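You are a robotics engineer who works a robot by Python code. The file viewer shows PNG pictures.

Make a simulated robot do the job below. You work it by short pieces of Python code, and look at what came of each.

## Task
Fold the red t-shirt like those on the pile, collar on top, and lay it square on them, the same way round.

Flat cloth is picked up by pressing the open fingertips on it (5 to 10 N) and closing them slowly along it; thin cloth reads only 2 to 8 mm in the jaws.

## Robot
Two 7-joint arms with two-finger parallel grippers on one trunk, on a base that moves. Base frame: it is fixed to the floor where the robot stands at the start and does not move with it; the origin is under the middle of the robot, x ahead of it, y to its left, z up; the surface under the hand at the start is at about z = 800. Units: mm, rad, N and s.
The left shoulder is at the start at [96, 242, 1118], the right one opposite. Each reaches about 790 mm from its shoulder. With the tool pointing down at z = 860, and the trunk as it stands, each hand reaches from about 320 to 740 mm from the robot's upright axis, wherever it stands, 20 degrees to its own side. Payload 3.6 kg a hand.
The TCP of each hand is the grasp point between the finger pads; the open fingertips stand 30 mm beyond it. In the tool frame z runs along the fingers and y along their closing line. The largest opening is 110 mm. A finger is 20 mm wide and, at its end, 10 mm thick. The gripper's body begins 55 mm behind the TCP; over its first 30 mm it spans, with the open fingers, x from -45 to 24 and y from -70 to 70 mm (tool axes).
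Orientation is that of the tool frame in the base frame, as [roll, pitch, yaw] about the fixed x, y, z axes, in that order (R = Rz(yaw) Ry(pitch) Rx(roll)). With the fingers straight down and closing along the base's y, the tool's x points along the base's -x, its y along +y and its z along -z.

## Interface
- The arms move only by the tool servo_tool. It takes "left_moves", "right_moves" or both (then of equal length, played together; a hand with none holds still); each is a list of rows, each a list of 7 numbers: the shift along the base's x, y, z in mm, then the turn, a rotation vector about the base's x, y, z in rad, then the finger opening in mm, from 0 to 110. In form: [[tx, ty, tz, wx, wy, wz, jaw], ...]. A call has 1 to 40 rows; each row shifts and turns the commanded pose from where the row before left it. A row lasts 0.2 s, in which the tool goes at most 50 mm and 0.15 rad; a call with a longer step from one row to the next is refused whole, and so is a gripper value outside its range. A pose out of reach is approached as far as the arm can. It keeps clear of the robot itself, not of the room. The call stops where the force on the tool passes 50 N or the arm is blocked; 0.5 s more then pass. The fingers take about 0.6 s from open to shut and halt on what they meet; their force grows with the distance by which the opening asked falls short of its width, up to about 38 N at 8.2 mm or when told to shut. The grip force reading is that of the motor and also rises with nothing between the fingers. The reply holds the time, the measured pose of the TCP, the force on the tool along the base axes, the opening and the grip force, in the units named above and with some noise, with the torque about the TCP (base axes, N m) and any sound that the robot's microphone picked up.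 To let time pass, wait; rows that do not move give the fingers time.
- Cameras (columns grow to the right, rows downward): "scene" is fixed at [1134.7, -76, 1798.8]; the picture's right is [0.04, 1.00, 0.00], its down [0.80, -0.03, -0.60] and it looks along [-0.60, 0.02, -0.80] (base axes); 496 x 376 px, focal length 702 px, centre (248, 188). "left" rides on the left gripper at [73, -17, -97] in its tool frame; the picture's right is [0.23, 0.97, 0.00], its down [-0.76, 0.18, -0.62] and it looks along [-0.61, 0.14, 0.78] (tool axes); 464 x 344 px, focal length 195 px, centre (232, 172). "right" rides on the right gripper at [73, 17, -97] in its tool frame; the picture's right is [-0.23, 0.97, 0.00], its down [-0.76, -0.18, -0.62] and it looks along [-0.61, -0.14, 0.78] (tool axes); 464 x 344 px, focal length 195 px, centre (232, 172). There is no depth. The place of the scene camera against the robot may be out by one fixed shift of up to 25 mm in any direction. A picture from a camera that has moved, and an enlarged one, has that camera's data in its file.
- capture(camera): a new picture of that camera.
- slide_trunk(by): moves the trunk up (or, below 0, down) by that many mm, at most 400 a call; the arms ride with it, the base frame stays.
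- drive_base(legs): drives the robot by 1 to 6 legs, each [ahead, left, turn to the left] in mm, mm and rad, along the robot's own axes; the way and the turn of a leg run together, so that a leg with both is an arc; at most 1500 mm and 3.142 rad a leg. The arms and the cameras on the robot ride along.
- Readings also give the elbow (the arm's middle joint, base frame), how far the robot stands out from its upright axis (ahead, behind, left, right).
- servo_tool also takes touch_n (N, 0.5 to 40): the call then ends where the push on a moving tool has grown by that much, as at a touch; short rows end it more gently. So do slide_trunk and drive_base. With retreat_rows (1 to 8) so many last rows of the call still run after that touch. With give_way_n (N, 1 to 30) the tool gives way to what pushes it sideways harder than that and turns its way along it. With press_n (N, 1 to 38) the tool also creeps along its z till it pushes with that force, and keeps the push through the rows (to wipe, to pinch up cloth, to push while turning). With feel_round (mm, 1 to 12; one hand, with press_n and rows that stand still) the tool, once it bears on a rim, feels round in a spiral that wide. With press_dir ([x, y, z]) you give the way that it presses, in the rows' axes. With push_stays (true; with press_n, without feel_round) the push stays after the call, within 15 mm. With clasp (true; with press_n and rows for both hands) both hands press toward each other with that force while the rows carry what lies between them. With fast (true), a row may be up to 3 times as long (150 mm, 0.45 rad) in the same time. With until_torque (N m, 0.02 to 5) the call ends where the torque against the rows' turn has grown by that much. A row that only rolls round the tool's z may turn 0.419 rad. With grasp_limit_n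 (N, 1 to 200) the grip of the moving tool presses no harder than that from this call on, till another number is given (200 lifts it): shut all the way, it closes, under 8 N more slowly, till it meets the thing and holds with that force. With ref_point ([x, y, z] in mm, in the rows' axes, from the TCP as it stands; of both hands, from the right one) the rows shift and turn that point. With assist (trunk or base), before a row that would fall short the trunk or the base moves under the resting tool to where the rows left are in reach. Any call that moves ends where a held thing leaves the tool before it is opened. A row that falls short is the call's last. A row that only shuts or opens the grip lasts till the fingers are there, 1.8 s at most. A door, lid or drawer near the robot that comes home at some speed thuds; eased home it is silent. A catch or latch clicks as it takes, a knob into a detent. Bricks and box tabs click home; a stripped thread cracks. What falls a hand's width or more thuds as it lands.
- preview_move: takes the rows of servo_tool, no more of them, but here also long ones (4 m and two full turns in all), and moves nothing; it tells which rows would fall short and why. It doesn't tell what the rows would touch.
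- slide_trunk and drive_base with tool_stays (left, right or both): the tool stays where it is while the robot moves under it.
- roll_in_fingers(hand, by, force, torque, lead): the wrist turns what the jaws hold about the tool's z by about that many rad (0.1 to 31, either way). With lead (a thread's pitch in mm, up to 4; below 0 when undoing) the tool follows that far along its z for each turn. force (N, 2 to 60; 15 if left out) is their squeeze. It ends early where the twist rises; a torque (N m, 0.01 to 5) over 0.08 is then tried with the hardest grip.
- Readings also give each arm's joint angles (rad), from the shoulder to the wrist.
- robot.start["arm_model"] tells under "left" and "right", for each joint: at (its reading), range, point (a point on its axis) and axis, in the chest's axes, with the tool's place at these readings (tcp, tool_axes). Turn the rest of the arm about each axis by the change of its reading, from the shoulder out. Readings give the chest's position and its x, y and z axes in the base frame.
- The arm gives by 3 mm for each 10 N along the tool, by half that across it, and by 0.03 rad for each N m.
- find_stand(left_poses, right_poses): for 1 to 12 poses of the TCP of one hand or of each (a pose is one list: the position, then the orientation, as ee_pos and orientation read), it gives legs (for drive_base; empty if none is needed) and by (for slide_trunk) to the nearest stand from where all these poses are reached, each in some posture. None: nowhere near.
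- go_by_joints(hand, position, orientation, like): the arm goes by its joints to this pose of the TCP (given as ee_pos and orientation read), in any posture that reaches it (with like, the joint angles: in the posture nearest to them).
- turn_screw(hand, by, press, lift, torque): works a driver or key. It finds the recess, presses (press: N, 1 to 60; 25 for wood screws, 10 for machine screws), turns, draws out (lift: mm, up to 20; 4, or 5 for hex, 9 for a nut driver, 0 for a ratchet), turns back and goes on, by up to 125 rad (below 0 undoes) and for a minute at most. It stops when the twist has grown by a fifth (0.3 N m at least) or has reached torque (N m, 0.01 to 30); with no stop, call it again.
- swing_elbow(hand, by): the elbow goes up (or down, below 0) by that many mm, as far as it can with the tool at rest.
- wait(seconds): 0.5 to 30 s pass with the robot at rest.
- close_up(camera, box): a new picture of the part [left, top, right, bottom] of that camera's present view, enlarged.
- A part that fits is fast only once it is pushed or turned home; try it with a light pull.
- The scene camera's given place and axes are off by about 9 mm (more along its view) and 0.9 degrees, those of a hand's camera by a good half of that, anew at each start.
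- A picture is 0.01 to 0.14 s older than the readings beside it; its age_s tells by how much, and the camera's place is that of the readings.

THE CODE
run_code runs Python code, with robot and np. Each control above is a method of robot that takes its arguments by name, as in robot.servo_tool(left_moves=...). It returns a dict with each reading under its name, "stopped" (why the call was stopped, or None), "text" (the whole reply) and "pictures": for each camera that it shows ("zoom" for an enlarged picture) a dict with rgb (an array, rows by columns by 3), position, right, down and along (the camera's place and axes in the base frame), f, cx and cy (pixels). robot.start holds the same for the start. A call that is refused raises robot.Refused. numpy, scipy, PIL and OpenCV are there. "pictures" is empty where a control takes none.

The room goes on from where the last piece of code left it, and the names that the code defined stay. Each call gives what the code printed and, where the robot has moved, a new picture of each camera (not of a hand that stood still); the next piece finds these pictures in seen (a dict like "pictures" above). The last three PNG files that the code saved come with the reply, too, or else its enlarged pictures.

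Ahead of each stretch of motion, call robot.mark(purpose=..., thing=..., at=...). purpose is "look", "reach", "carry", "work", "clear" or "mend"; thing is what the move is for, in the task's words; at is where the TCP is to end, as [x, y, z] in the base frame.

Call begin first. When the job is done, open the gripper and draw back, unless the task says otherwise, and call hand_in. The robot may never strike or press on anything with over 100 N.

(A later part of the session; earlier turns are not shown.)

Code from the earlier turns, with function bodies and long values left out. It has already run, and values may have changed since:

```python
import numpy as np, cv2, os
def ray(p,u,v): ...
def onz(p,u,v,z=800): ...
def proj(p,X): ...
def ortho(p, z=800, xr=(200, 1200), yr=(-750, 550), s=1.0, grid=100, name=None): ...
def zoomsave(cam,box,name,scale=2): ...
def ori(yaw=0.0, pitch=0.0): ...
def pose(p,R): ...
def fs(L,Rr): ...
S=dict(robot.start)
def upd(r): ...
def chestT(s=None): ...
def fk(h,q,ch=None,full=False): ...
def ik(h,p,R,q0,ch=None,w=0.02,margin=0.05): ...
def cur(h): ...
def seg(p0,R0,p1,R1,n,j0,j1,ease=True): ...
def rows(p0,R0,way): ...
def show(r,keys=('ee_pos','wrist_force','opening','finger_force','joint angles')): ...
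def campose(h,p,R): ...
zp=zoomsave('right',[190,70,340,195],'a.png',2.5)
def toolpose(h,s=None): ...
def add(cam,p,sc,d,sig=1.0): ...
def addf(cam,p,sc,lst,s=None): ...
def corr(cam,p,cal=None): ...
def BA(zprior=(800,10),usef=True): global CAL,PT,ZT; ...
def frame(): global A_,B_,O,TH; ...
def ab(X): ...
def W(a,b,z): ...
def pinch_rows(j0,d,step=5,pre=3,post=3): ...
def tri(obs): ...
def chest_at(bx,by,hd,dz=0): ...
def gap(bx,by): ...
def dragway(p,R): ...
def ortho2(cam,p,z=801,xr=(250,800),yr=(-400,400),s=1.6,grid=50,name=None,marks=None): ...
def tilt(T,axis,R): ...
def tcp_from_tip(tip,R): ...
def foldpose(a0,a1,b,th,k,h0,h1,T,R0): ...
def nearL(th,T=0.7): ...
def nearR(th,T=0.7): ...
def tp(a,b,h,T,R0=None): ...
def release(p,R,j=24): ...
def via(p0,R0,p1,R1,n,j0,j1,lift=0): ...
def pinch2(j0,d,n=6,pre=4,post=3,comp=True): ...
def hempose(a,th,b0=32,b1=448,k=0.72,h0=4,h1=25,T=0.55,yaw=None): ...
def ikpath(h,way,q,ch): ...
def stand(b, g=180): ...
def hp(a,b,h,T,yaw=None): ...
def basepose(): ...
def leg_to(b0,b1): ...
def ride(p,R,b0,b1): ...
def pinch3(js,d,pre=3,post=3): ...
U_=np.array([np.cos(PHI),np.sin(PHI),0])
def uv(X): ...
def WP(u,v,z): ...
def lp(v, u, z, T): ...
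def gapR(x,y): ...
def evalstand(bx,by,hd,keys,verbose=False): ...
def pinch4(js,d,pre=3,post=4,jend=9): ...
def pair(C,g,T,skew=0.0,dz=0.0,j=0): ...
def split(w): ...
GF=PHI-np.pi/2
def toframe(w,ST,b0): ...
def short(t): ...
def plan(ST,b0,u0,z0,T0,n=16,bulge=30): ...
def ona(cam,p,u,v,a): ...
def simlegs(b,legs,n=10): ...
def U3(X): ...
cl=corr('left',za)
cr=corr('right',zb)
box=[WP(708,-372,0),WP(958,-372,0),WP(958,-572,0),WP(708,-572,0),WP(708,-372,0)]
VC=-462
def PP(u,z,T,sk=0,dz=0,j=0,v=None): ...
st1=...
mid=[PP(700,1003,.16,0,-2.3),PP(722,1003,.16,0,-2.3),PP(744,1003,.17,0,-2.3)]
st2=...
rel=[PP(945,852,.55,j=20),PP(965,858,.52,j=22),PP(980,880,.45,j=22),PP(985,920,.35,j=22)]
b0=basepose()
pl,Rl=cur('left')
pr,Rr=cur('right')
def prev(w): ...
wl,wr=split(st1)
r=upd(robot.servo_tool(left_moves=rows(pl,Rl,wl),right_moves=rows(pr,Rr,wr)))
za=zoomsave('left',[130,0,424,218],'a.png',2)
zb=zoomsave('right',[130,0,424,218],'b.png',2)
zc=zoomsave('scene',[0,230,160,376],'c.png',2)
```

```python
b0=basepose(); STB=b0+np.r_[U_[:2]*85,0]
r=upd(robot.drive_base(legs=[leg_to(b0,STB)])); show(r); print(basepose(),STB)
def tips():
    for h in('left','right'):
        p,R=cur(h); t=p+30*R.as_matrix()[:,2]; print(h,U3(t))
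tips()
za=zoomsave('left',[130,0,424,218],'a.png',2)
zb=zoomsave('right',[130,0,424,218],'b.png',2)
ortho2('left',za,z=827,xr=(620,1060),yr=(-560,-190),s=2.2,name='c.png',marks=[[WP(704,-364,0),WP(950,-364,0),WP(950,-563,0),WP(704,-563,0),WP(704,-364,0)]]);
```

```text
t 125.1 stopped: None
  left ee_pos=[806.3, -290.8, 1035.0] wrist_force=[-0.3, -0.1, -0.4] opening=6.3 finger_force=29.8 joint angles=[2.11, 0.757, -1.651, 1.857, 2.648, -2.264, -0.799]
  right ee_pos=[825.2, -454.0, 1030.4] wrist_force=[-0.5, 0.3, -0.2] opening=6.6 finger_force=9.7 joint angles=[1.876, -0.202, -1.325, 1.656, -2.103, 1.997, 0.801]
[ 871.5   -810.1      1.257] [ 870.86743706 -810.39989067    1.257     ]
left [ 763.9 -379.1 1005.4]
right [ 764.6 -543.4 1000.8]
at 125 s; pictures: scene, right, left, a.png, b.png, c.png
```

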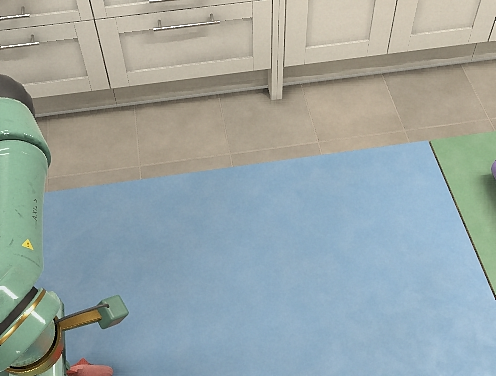

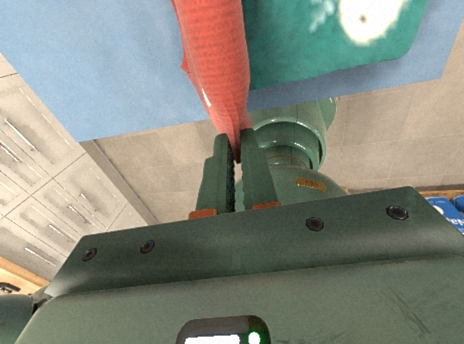

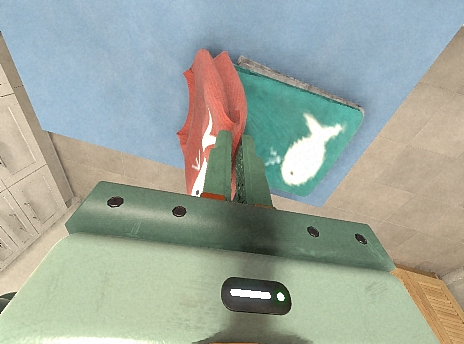

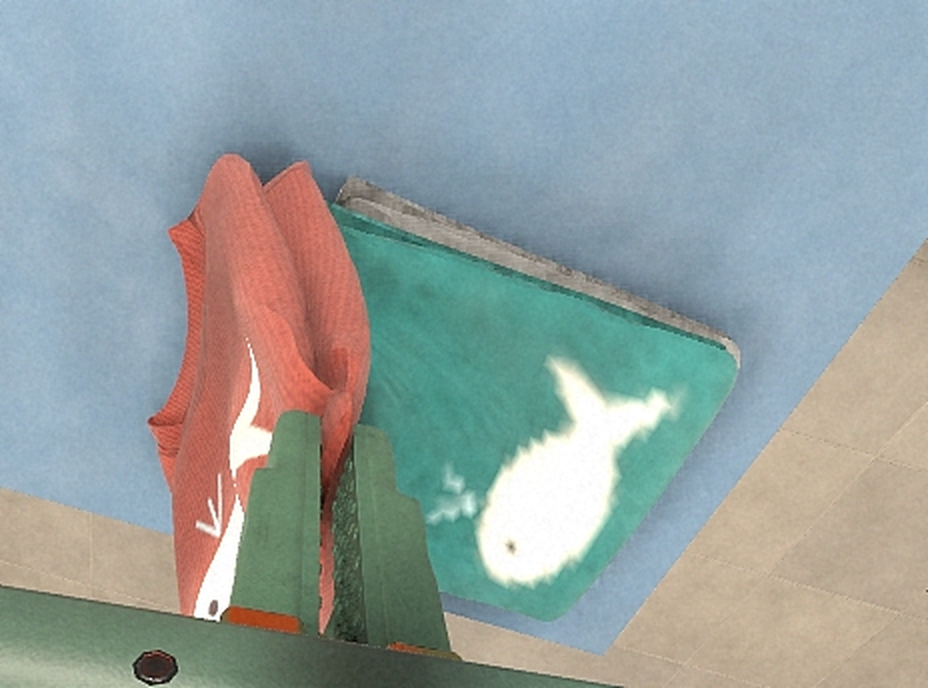

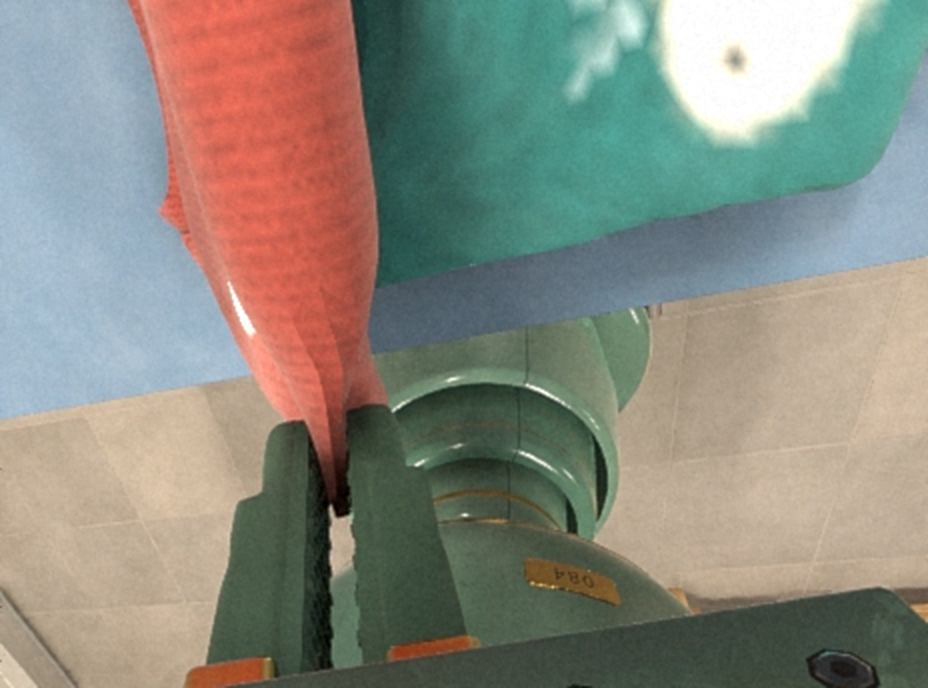

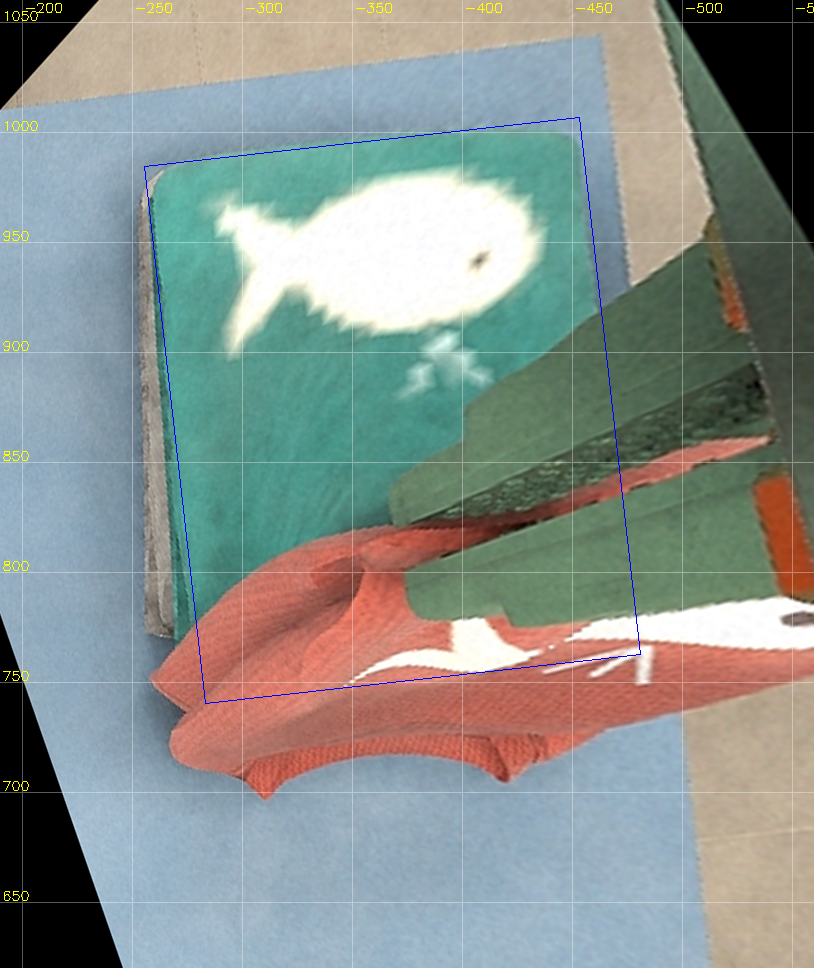

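```python
VC=-464
st2=[PP(772,1002,.17,0,-1.8,v=-462),PP(783,999,.19,0,-1,v=-462.5),PP(797,994,.21,.3,-.3,v=-463),PP(813,986,.24,.5,.3),PP(829,975,.27,.7,.6),PP(846,961,.31,.8,.6),PP(862,945,.35,.8,.5),PP(877,929,.39,.8,.4),PP(891,912,.43,.8,.3),PP(903,896,.47,.8,.2),PP(913,881,.5,.8,0),PP(920,870,.52,.8,0),PP(923,865,.53,.8,0)]
pl,Rl=cur('left'); pr,Rr=cur('right')
pv=prev(st2); print(pv)
if 'every row' in pv:
    wl,wr=split(st2)
    r=upd(robot.servo_tool(left_moves=rows(pl,Rl,wl),right_moves=rows(pr,Rr,wr))); show(r); tips()
    za=zoomsave('left',[0,0,340,252],'a.png',2.5)
    zb=zoomsave('right',[0,0,340,252],'b.png',2.5)
    PB=[[WP(704,-364,0),WP(950,-364,0),WP(950,-563,0),WP(704,-563,0),WP(704,-364,0)]]
    ortho2('left',za,z=840,xr=(620,1060),yr=(-560,-190),s=2.2,name='c.png',marks=PB);
```

```text
every row is in reach
t 128.4 stopped: None
  left ee_pos=[974.6, -274.4, 890.7] wrist_force=[-0.2, 0.2, -0.2] opening=5.9 finger_force=30.4 joint angles=[1.812, -0.035, -1.868, 1.005, 2.569, -2.356, -0.824]
  right ee_pos=[994.7, -438.3, 891.3] wrist_force=[-0.8, -0.2, 0.3] opening=6.6 finger_force=8.8 joint angles=[1.353, 0.503, -1.292, 2.007, -2.077, 1.592, 0.515]
left [ 922.8 -381.7  864.7]
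right [ 924.4 -546.8  865.4]
at 128 s; pictures: scene, right, left, a.png, b.png, c.png
```

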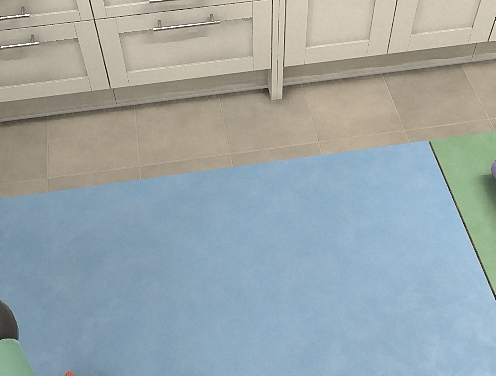

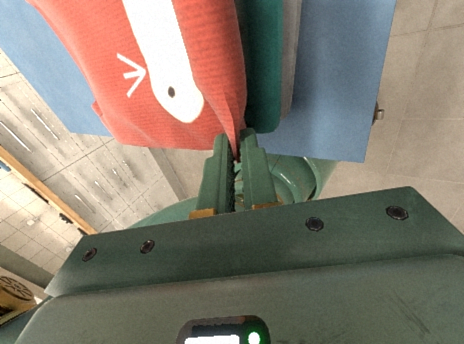

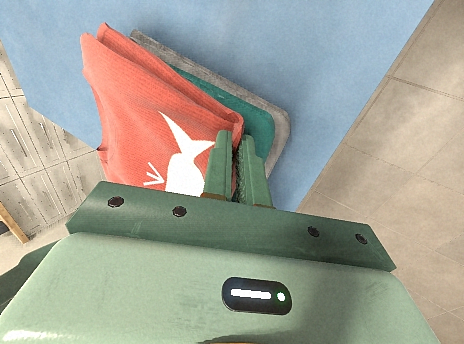

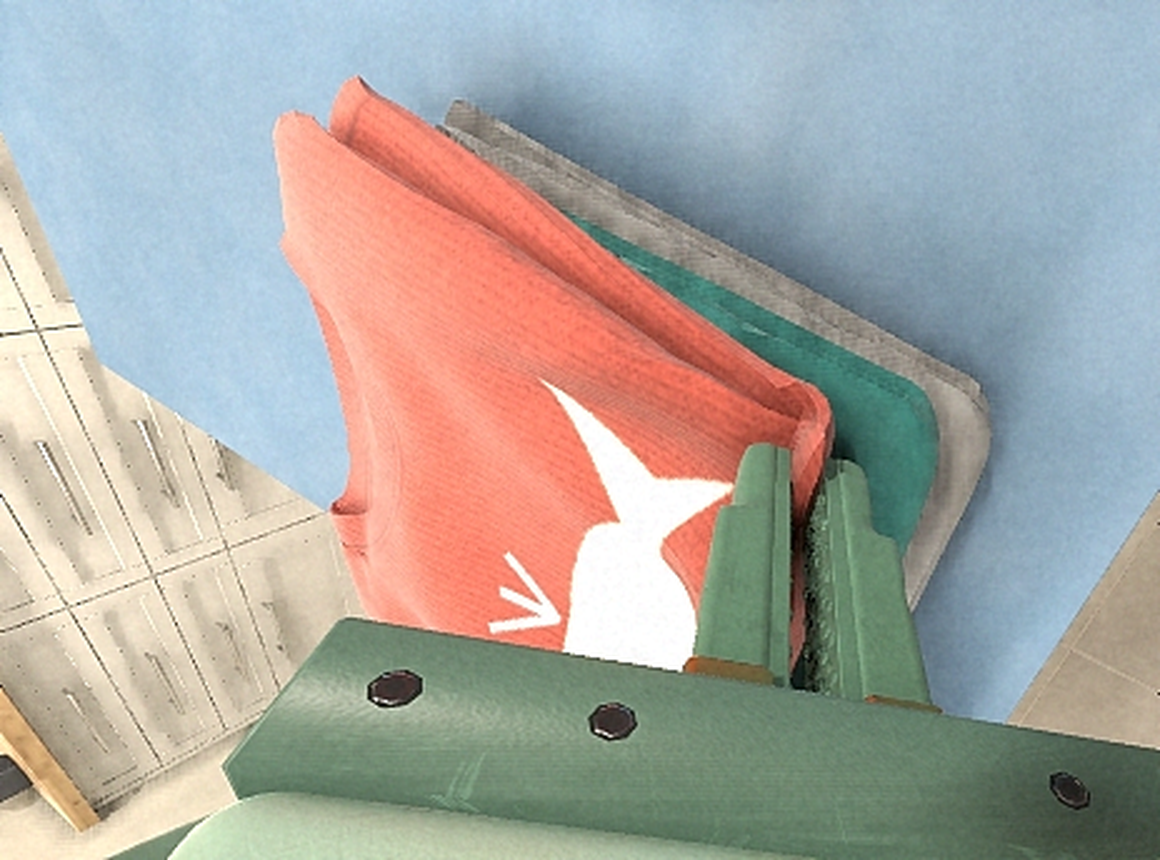

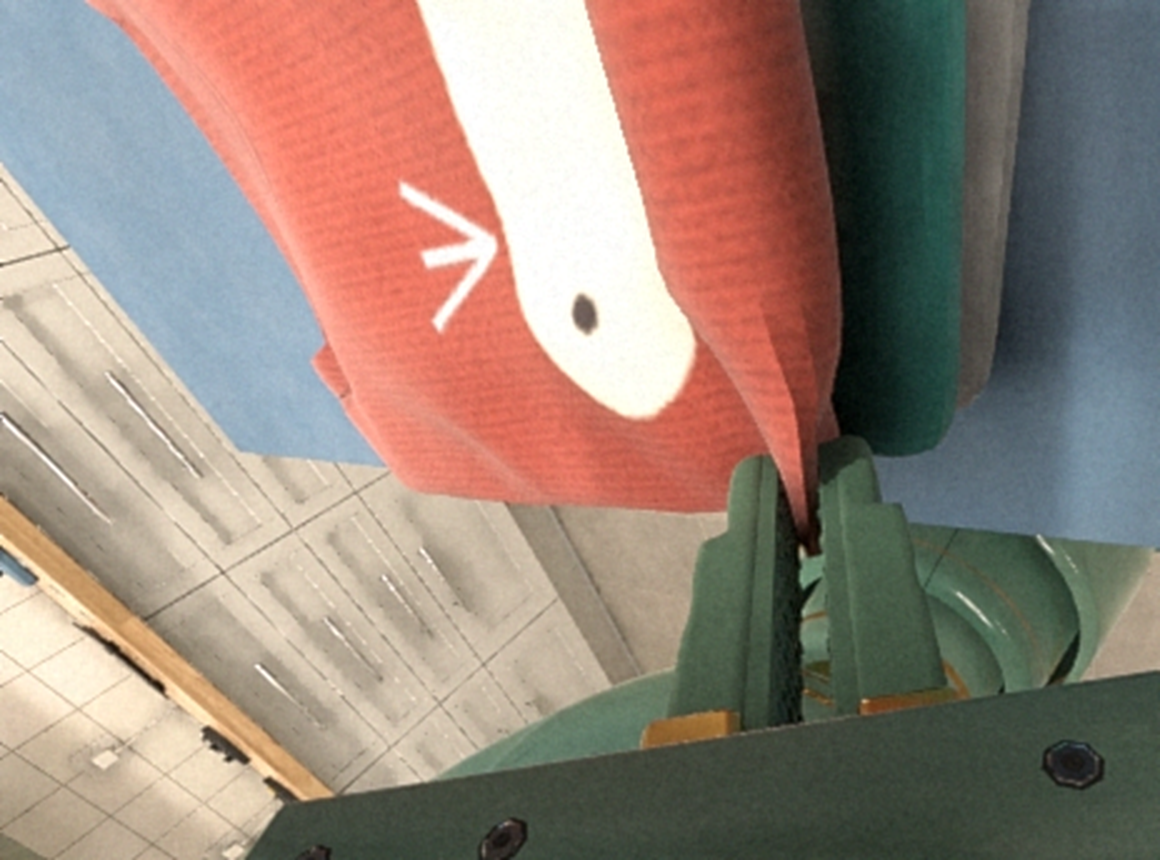

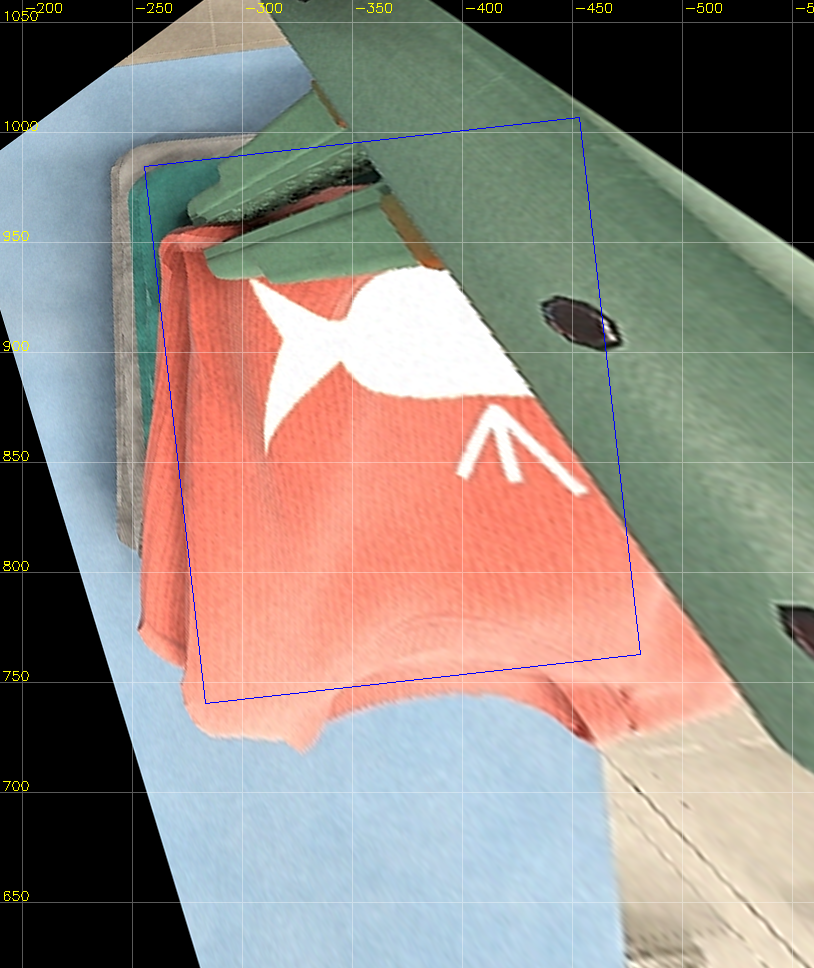

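```python
for n,l,s in [('collar tip R',(331,512),(313,362)),('spout apex',(561,620),(498,245)),('spout L',(507,555),(401,188)),('spout M',(500,590),(425,260)),('spout R',(490,628),(438,328))]:
    X,e=tri([('left',za,l[0]/2.5,l[1]/2.5),('right',zb,s[0]/2.5,s[1]/2.5)]); print('tri',n,U3(X),e)
ps=robot.capture(camera='scene')['pictures']['scene']
zc=zoomsave('scene',[30,336,110,376],'a.png',1.5)
cl=corr('left',za);cr=corr('right',zb)
for n,(u,v),zs in [('hem corner L',(358,77),(825,835,845)),('shoulder L',(285,113),(845,855,865)),('collar tip L',(279,243),(840,850)),('grey hem',(455,100),(801,)),('grey far',(982,390),(803,808)),('teal far',(930,400),(818,824)),('fold corner',(830,410),(855,865)),('table edge',(1100,580),(798.5,))]:
    print(n,[U3(onz(cl,u/2.5,v/2.5,z)).tolist() for z in zs])
for n,(u,v),zs in [('shoulder R',(410,490),(845,855,865)),('side R',(600,506),(845,855)),('teal far',(960,300),(818,824)),('teal corner',(920,455),(818,824)),('grey far',(1005,250),(803,808)),('table edge',(1100,541),(798.5,))]:
    print('R',n,[U3(onz(cr,u/2.5,v/2.5,z)).tolist() for z in zs])
```

```text
tri collar tip R [ 686.1 -523.1  846.6] [2.7, 3.0]
tri spout apex [ 837.8 -492.6  850.6] [2.2, 3.2]
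tri spout L [ 809.6 -476.   850.4] [2.6, 3.6]
tri spout M [ 808.7 -492.7  853.8] [2.6, 3.6]
tri spout R [ 809.7 -508.5  860.9] [2.3, 3.2]
hem corner L [[717.8, -341.2, 825.0], [732.9, -338.7, 835.0], [747.9, -336.3, 845.0]]
shoulder L [[707.6, -354.7, 845.0], [725.4, -351.0, 855.0], [743.1, -347.3, 865.0]]
collar tip L [[676.9, -404.3, 840.0], [696.1, -397.6, 850.0]]
grey hem [[733.8, -342.3, 801.0]]
grey far [[946.1, -362.1, 803.0], [946.9, -360.4, 808.0]]
teal far [[936.4, -365.2, 818.0], [937.7, -363.0, 824.0]]
fold corner [[922.8, -363.4, 855.0], [926.6, -358.8, 865.0]]
table edge [[1001.9, -402.2, 798.5]]
R shoulder R [[696.4, -582.4, 845.0], [720.8, -573.6, 855.0], [745.3, -564.7, 865.0]]
R side R [[822.7, -576.9, 845.0], [837.1, -568.5, 855.0]]
R teal far [[946.7, -524.3, 818.0], [948.9, -522.2, 824.0]]
R teal corner [[931.9, -565.8, 818.0], [934.7, -562.1, 824.0]]
R grey far [[952.8, -518.9, 803.0], [954.3, -517.4, 808.0]]
R table edge [[976.5, -603.8, 798.5]]
at 128 s; pictures: a.png
```

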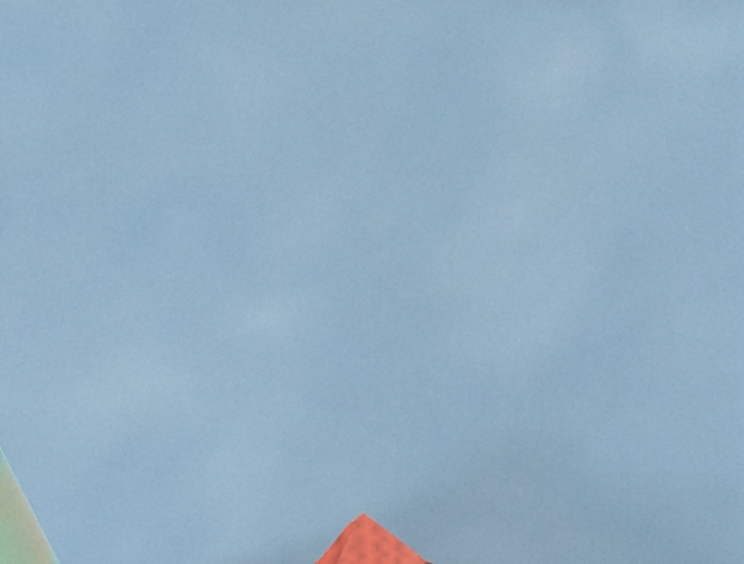

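```python
fin=[PP(927,860,.55,.5),PP(932,854,.57,.3),PP(936,849,.59,0),PP(937,847,.6,0)]
rel=[PP(940,848,.6,j=14),PP(944,850,.6,j=24),PP(954,852,.58,j=24),PP(968,857,.54,j=24),PP(979,870,.48,j=24),PP(984,892,.4,j=26)]
pl,Rl=cur('left'); pr,Rr=cur('right')
pv=prev(fin+rel); print(pv)
if 'every row' in pv:
    wl,wr=split(fin+rel); L=rows(pl,Rl,wl);Rw=rows(pr,Rr,wr)
    r=upd(robot.servo_tool(left_moves=L[:4],right_moves=Rw[:4])); show(r); tips()
    za=zoomsave('left',[0,0,340,252],'a.png',2.5)
    zb=zoomsave('right',[0,0,340,252],'b.png',2.5)
```

```text
every row is in reach
t 129.7 stopped: None
  left ee_pos=[990.0, -273.1, 872.9] wrist_force=[-1.0, 0.6, 2.9] opening=6.3 finger_force=30.9 joint angles=[1.744, -0.194, -1.92, 0.74, 2.601, -2.452, -0.867]
  right ee_pos=[1008.5, -436.5, 873.8] wrist_force=[-2.8, -0.1, 6.1] opening=8.0 finger_force=12.9 joint angles=[1.267, 0.565, -1.26, 1.984, -2.021, 1.513, 0.426]
left [ 936.1 -381.9  848.3]
right [ 936.2 -546.3  849.2]
at 130 s; pictures: scene, right, left, a.png, b.png
```

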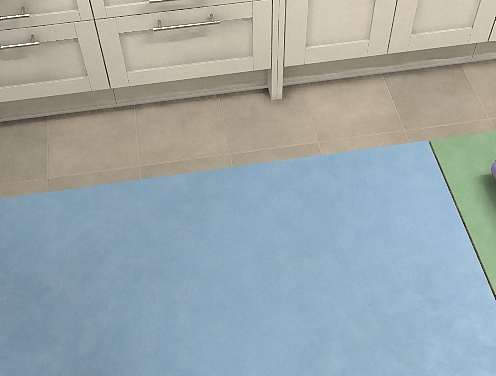

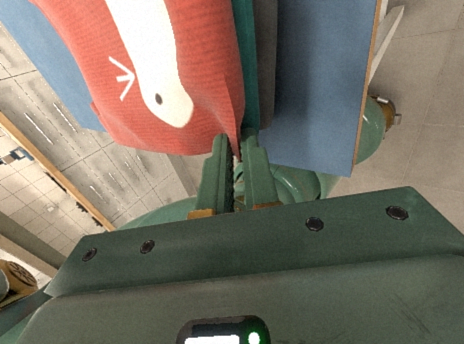

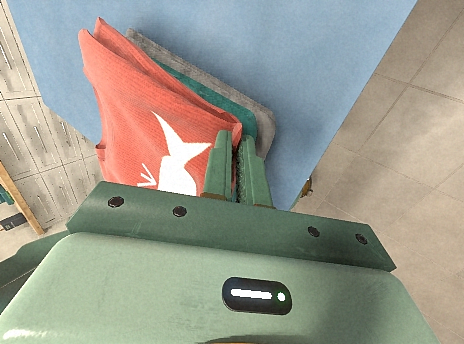

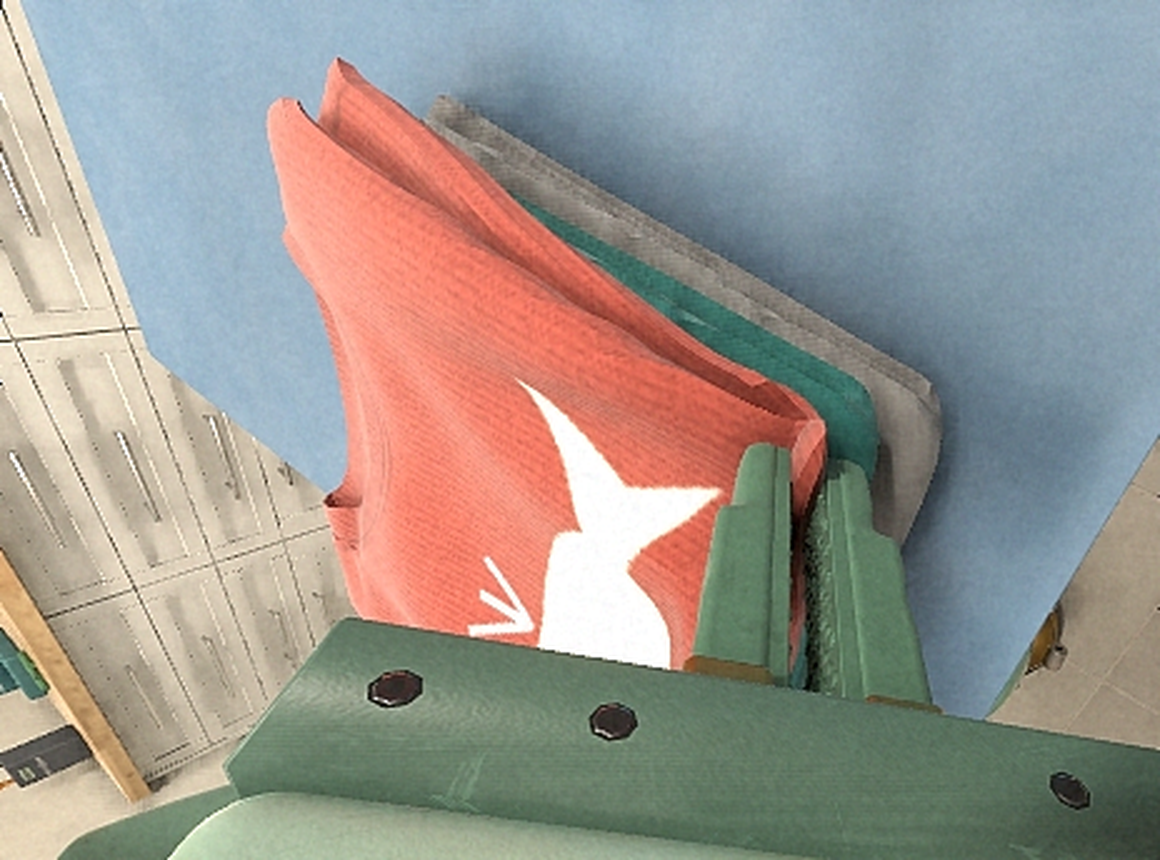

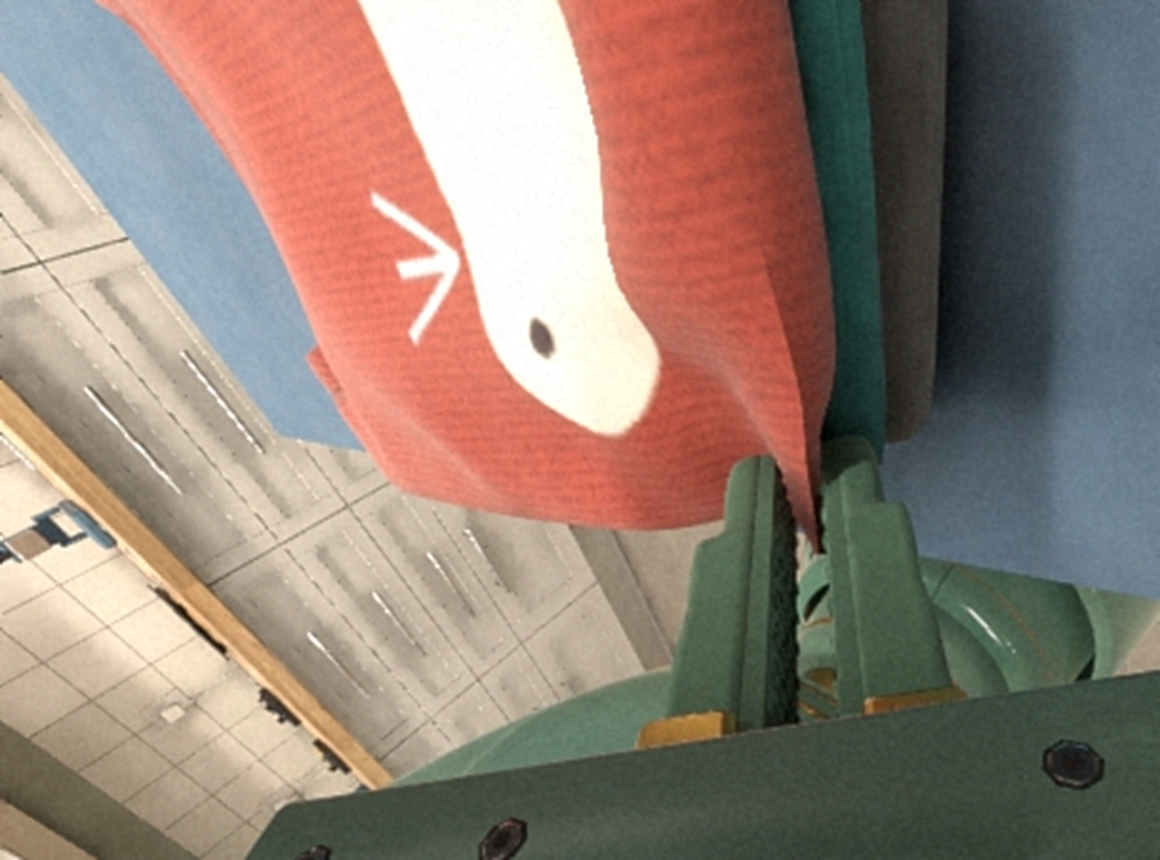

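```python
for n,l,s in [('collar tip R',(325,503),(306,358)),('spout apex',(535,629),(461,260)),('spout L',(486,558),(372,195))]:
    X,e=tri([('left',za,l[0]/2.5,l[1]/2.5),('right',zb,s[0]/2.5,s[1]/2.5)]); print('tri',n,U3(X),e)
cl=corr('left',za);cr=corr('right',zb)
for n,(u,v),zs in [('hem corner L',(338,59),(835,845)),('shoulder L',(280,99),(855,865)),('collar tip L',(283,235),(845,850)),('grey hem',(440,96),(801,)),('grey far',(940,410),(805,812)),('teal far',(877,430),(828,836))]:
    print(n,[U3(onz(cl,u/2.5,v/2.5,z)).tolist() for z in zs])
for n,(u,v),zs in [('shoulder R',(400,490),(855,865)),('side R',(630,529),(850,860)),('teal far',(873,200),(828,836)),('grey far',(943,200),(805,812))]:
    print('R',n,[U3(onz(cr,u/2.5,v/2.5,z)).tolist() for z in zs])
```

```text
tri collar tip R [ 692.3 -520.1  849.7] [2.3, 2.5]
tri spout apex [ 847.2 -492.   851.7] [1.9, 2.8]
tri spout L [ 819.3 -474.7  851. ] [2.4, 3.4]
hem corner L [[734.1, -335.4, 835.0], [753.2, -332.9, 845.0]]
shoulder L [[735.9, -347.3, 855.0], [757.9, -343.3, 865.0]]
collar tip L [[694.5, -398.6, 845.0], [706.2, -394.8, 850.0]]
grey hem [[733.6, -342.0, 801.0]]
grey far [[950.6, -364.9, 805.0], [952.7, -362.3, 812.0]]
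teal far [[944.2, -367.6, 828.0], [947.3, -363.9, 836.0]]
R shoulder R [[719.8, -574.6, 855.0], [752.6, -563.5, 865.0]]
R side R [[865.5, -570.7, 850.0], [881.8, -560.6, 860.0]]
R teal far [[952.6, -495.7, 828.0], [957.4, -494.1, 836.0]]
R grey far [[955.2, -502.1, 805.0], [958.5, -500.6, 812.0]]
at 130 s; pictures: none, as the robot has not moved
```

```python
rel=[PP(938,853,.6,j=13),PP(942,858,.6,j=22),PP(952,859,.58,j=22),PP(966,862,.54,j=22),PP(977,873,.48,j=22),PP(982,895,.4,j=26)]
up=[PP(980,925,.32,j=40),PP(975,958,.24,j=60),PP(968,988,.17,j=80),PP(962,1008,.12,j=90),PP(960,1015,.1,j=90)]
pl,Rl=cur('left'); pr,Rr=cur('right')
pv=prev(rel+up); print(pv)
if 'every row' in pv:
    wl,wr=split(rel+up)
    robot.mark(purpose='clear',thing='folded red t-shirt on the pile',at=[float(x) for x in wl[-1][0]])
    r=upd(robot.servo_tool(left_moves=rows(pl,Rl,wl),right_moves=rows(pr,Rr,wr))); show(r); tips()
    za=zoomsave('left',[40,20,300,213],'a.png',2.5)
    zb=zoomsave('right',[40,0,300,193],'b.png',2.5)
    ortho2('left',za,z=855,xr=(620,1060),yr=(-560,-190),s=2.2,name='c.png',marks=PB);
```

```text
every row is in reach
t 135.8 stopped: None
  left ee_pos=[1000.4, -271.5, 1044.5] wrist_force=[-0.3, 0.2, 0.0] opening=89.6 finger_force=0.1 joint angles=[2.042, 0.162, -1.593, 1.229, 2.585, -2.213, -0.857]
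  right ee_pos=[1018.5, -435.3, 1043.0] wrist_force=[0.0, 0.1, -0.5] opening=89.9 finger_force=0.1 joint angles=[1.909, 0.351, -1.33, 1.939, -2.037, 2.105, 0.494]
left [ 960.9 -381.7 1014.6]
right [ 960.6 -546.5 1013.1]
at 136 s; pictures: scene, right, left, a.png, b.png, c.png
```

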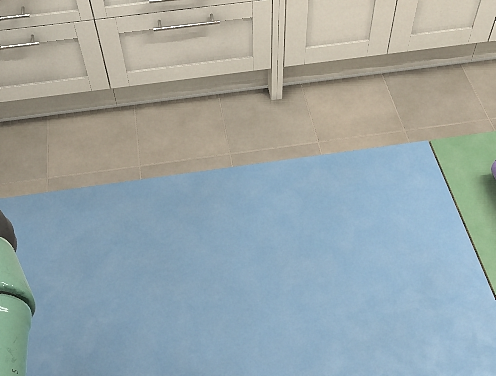

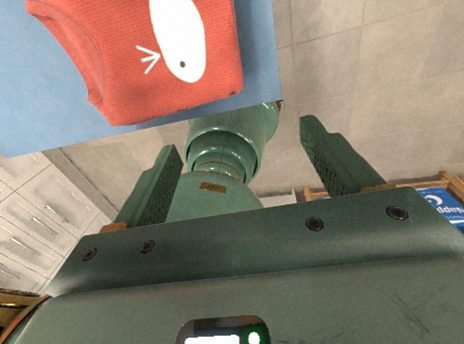

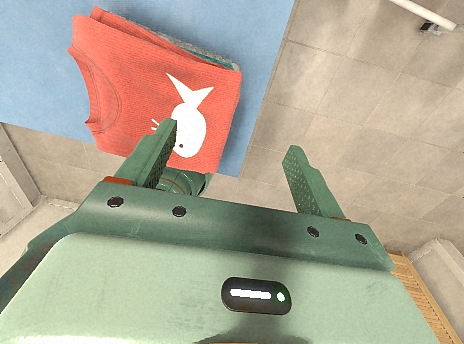

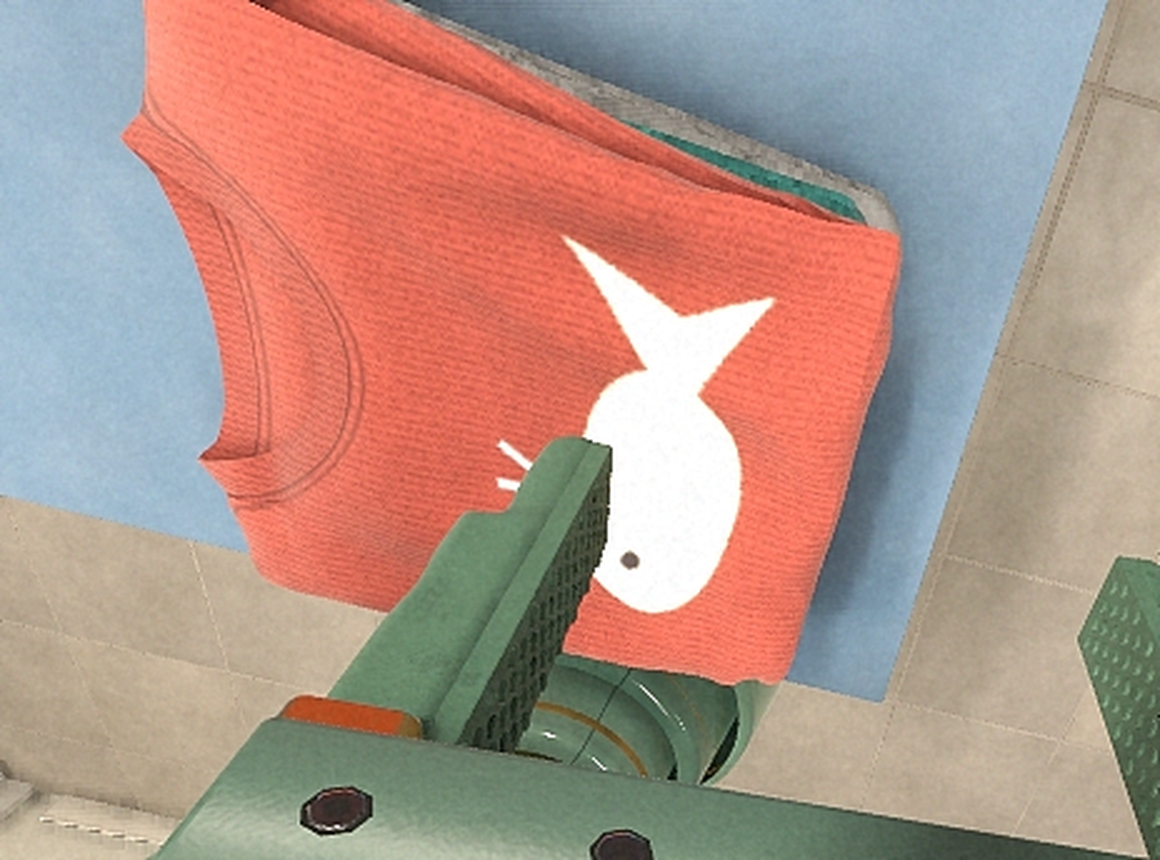

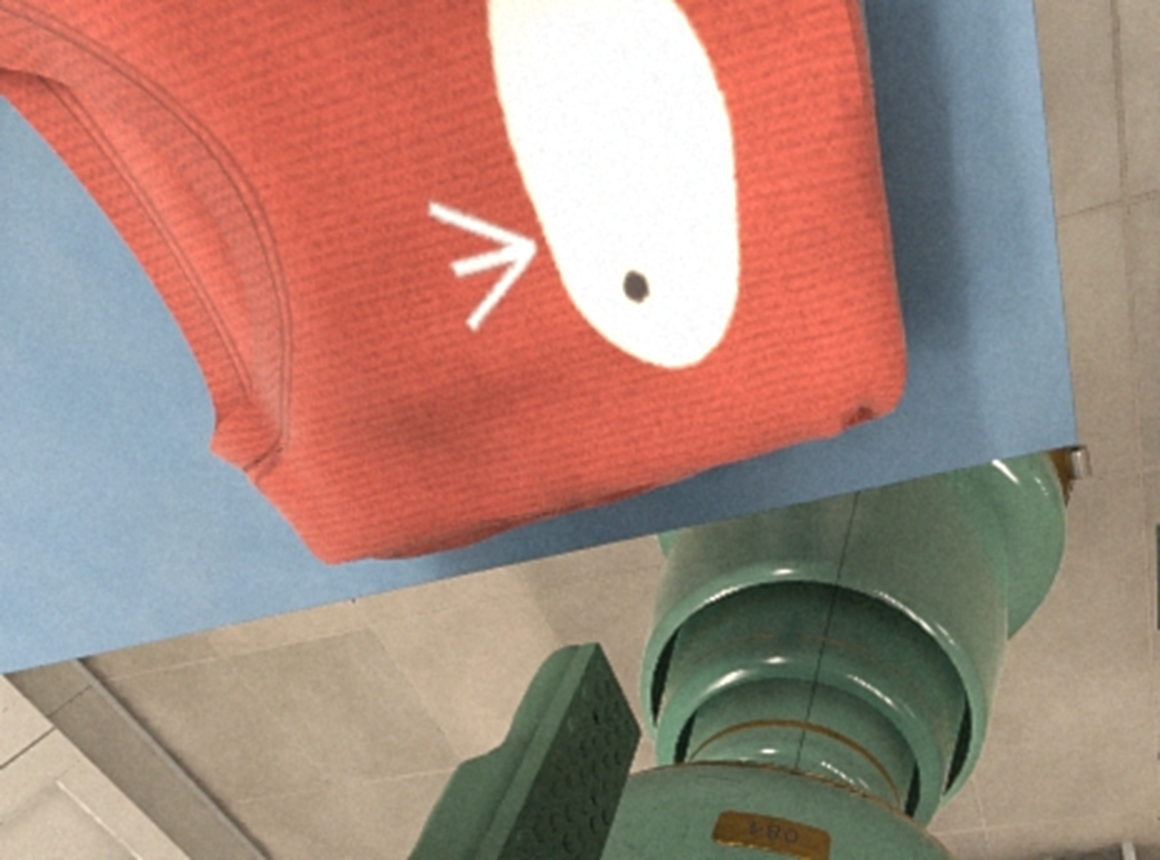

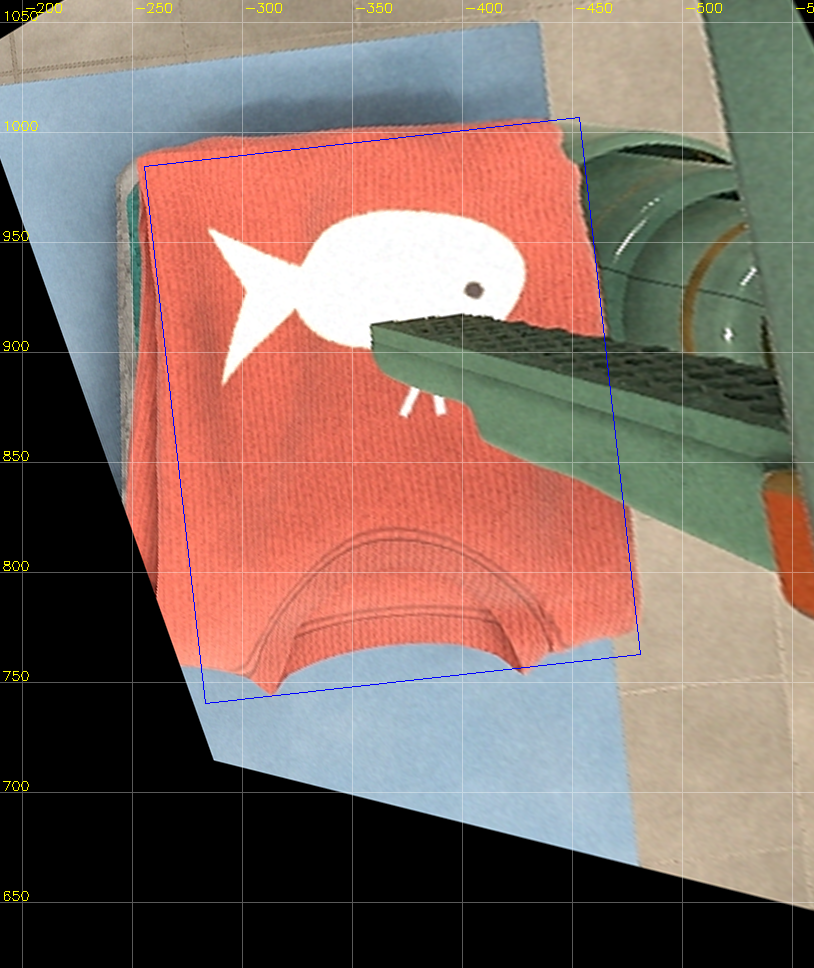

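```python
for n,l,s in [('collar tip R',(198,459),(211,448)),('eye',(630,561),(636,286)),('fold corner R',(782,680),(900,405)),('shoulder R',(265,578),(328,563)),('spout L',(499,443),(431,208))]:
    X,e=tri([('left',za,l[0]/2.5,l[1]/2.5),('right',zb,s[0]/2.5,s[1]/2.5)]); print('tri',n,U3(X),e)
zf=zoomsave('left',[40,0,280,178],'a.png',2.5)
ortho2('left',zf,z=850,xr=(680,1060),yr=(-520,-200),s=2.6,name='b.png',marks=PB);
print(S['left_opening'],S['right_opening'],S['left_wrist_force'],S['right_wrist_force'])
```

```text
tri collar tip R [ 684.5 -524.9  828.4] [4.9, 4.9]
tri eye [ 880.1 -508.   850.7] [4.0, 5.3]
tri fold corner R [ 951.4 -563.8  837.3] [2.2, 3.1]
tri shoulder R [ 708.6 -574.8  837.5] [4.1, 4.2]
tri spout L [ 821.9 -474.8  840. ] [4.6, 5.7]
89.6 89.9 [-0.3, 0.2, 0.0] [0.0, 0.1, -0.5]
at 136 s; pictures: a.png, b.png
```

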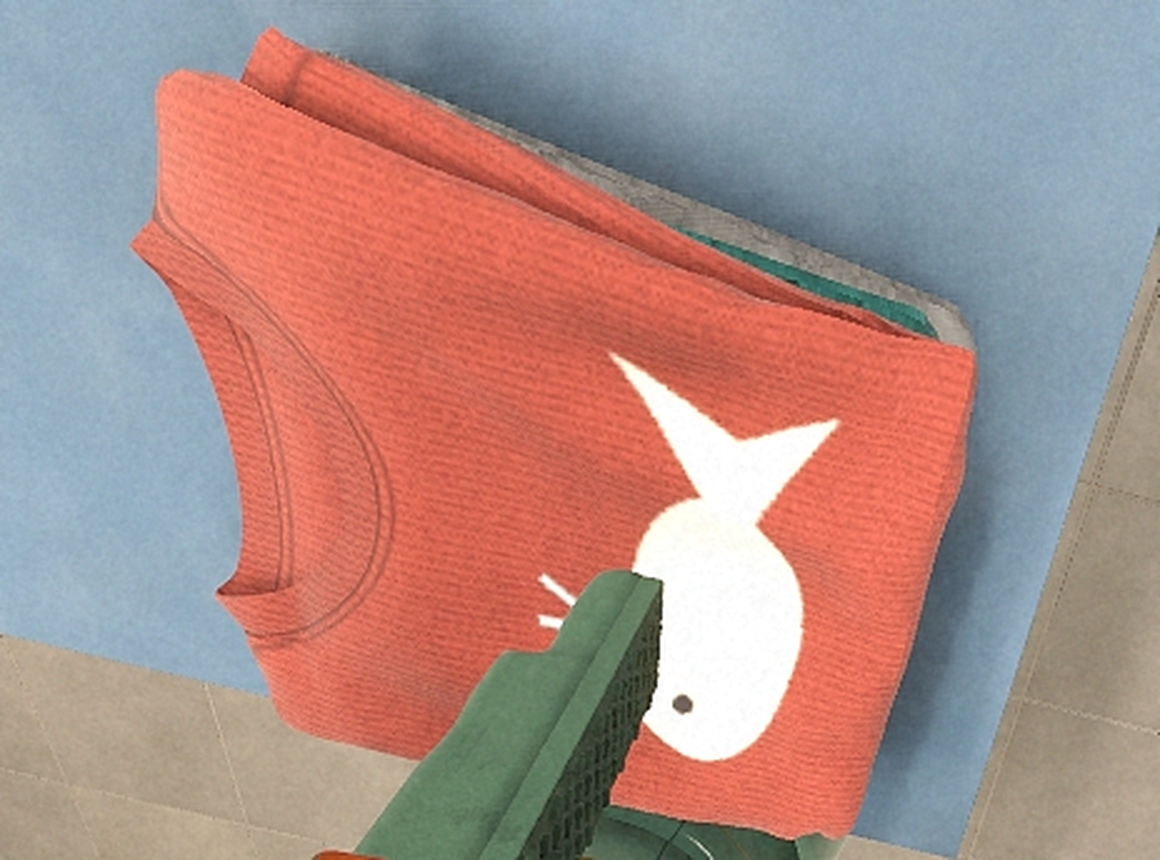

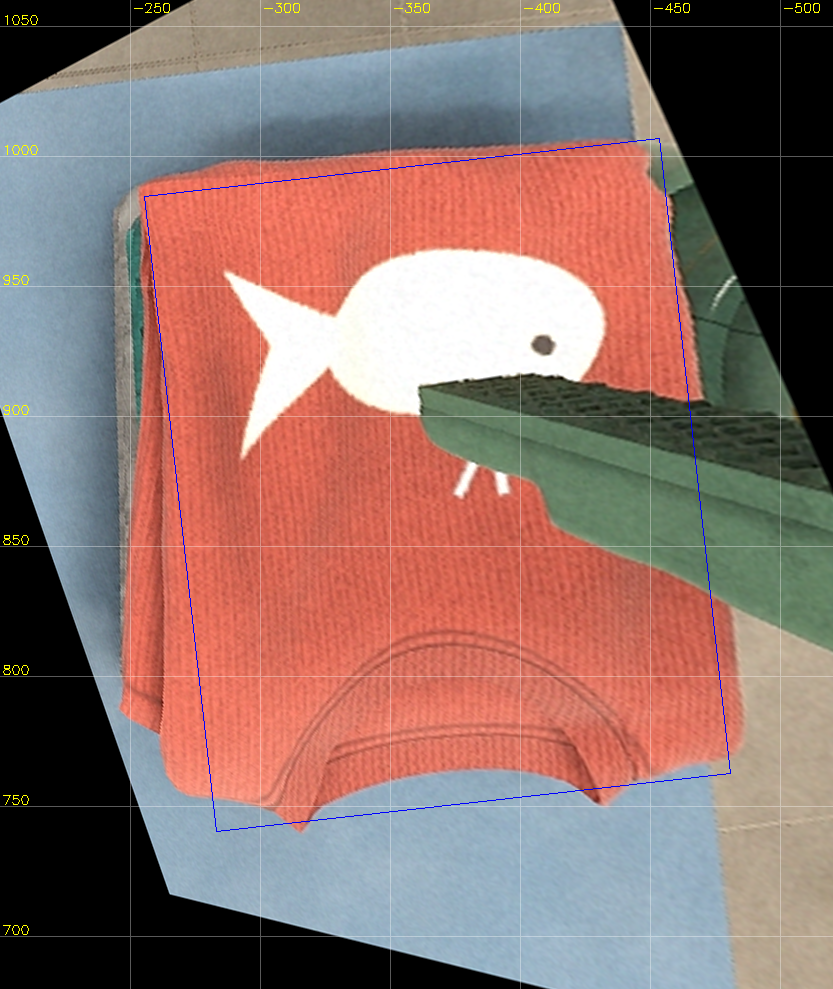

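Request:
hand_in()

```text
Handed in.
```

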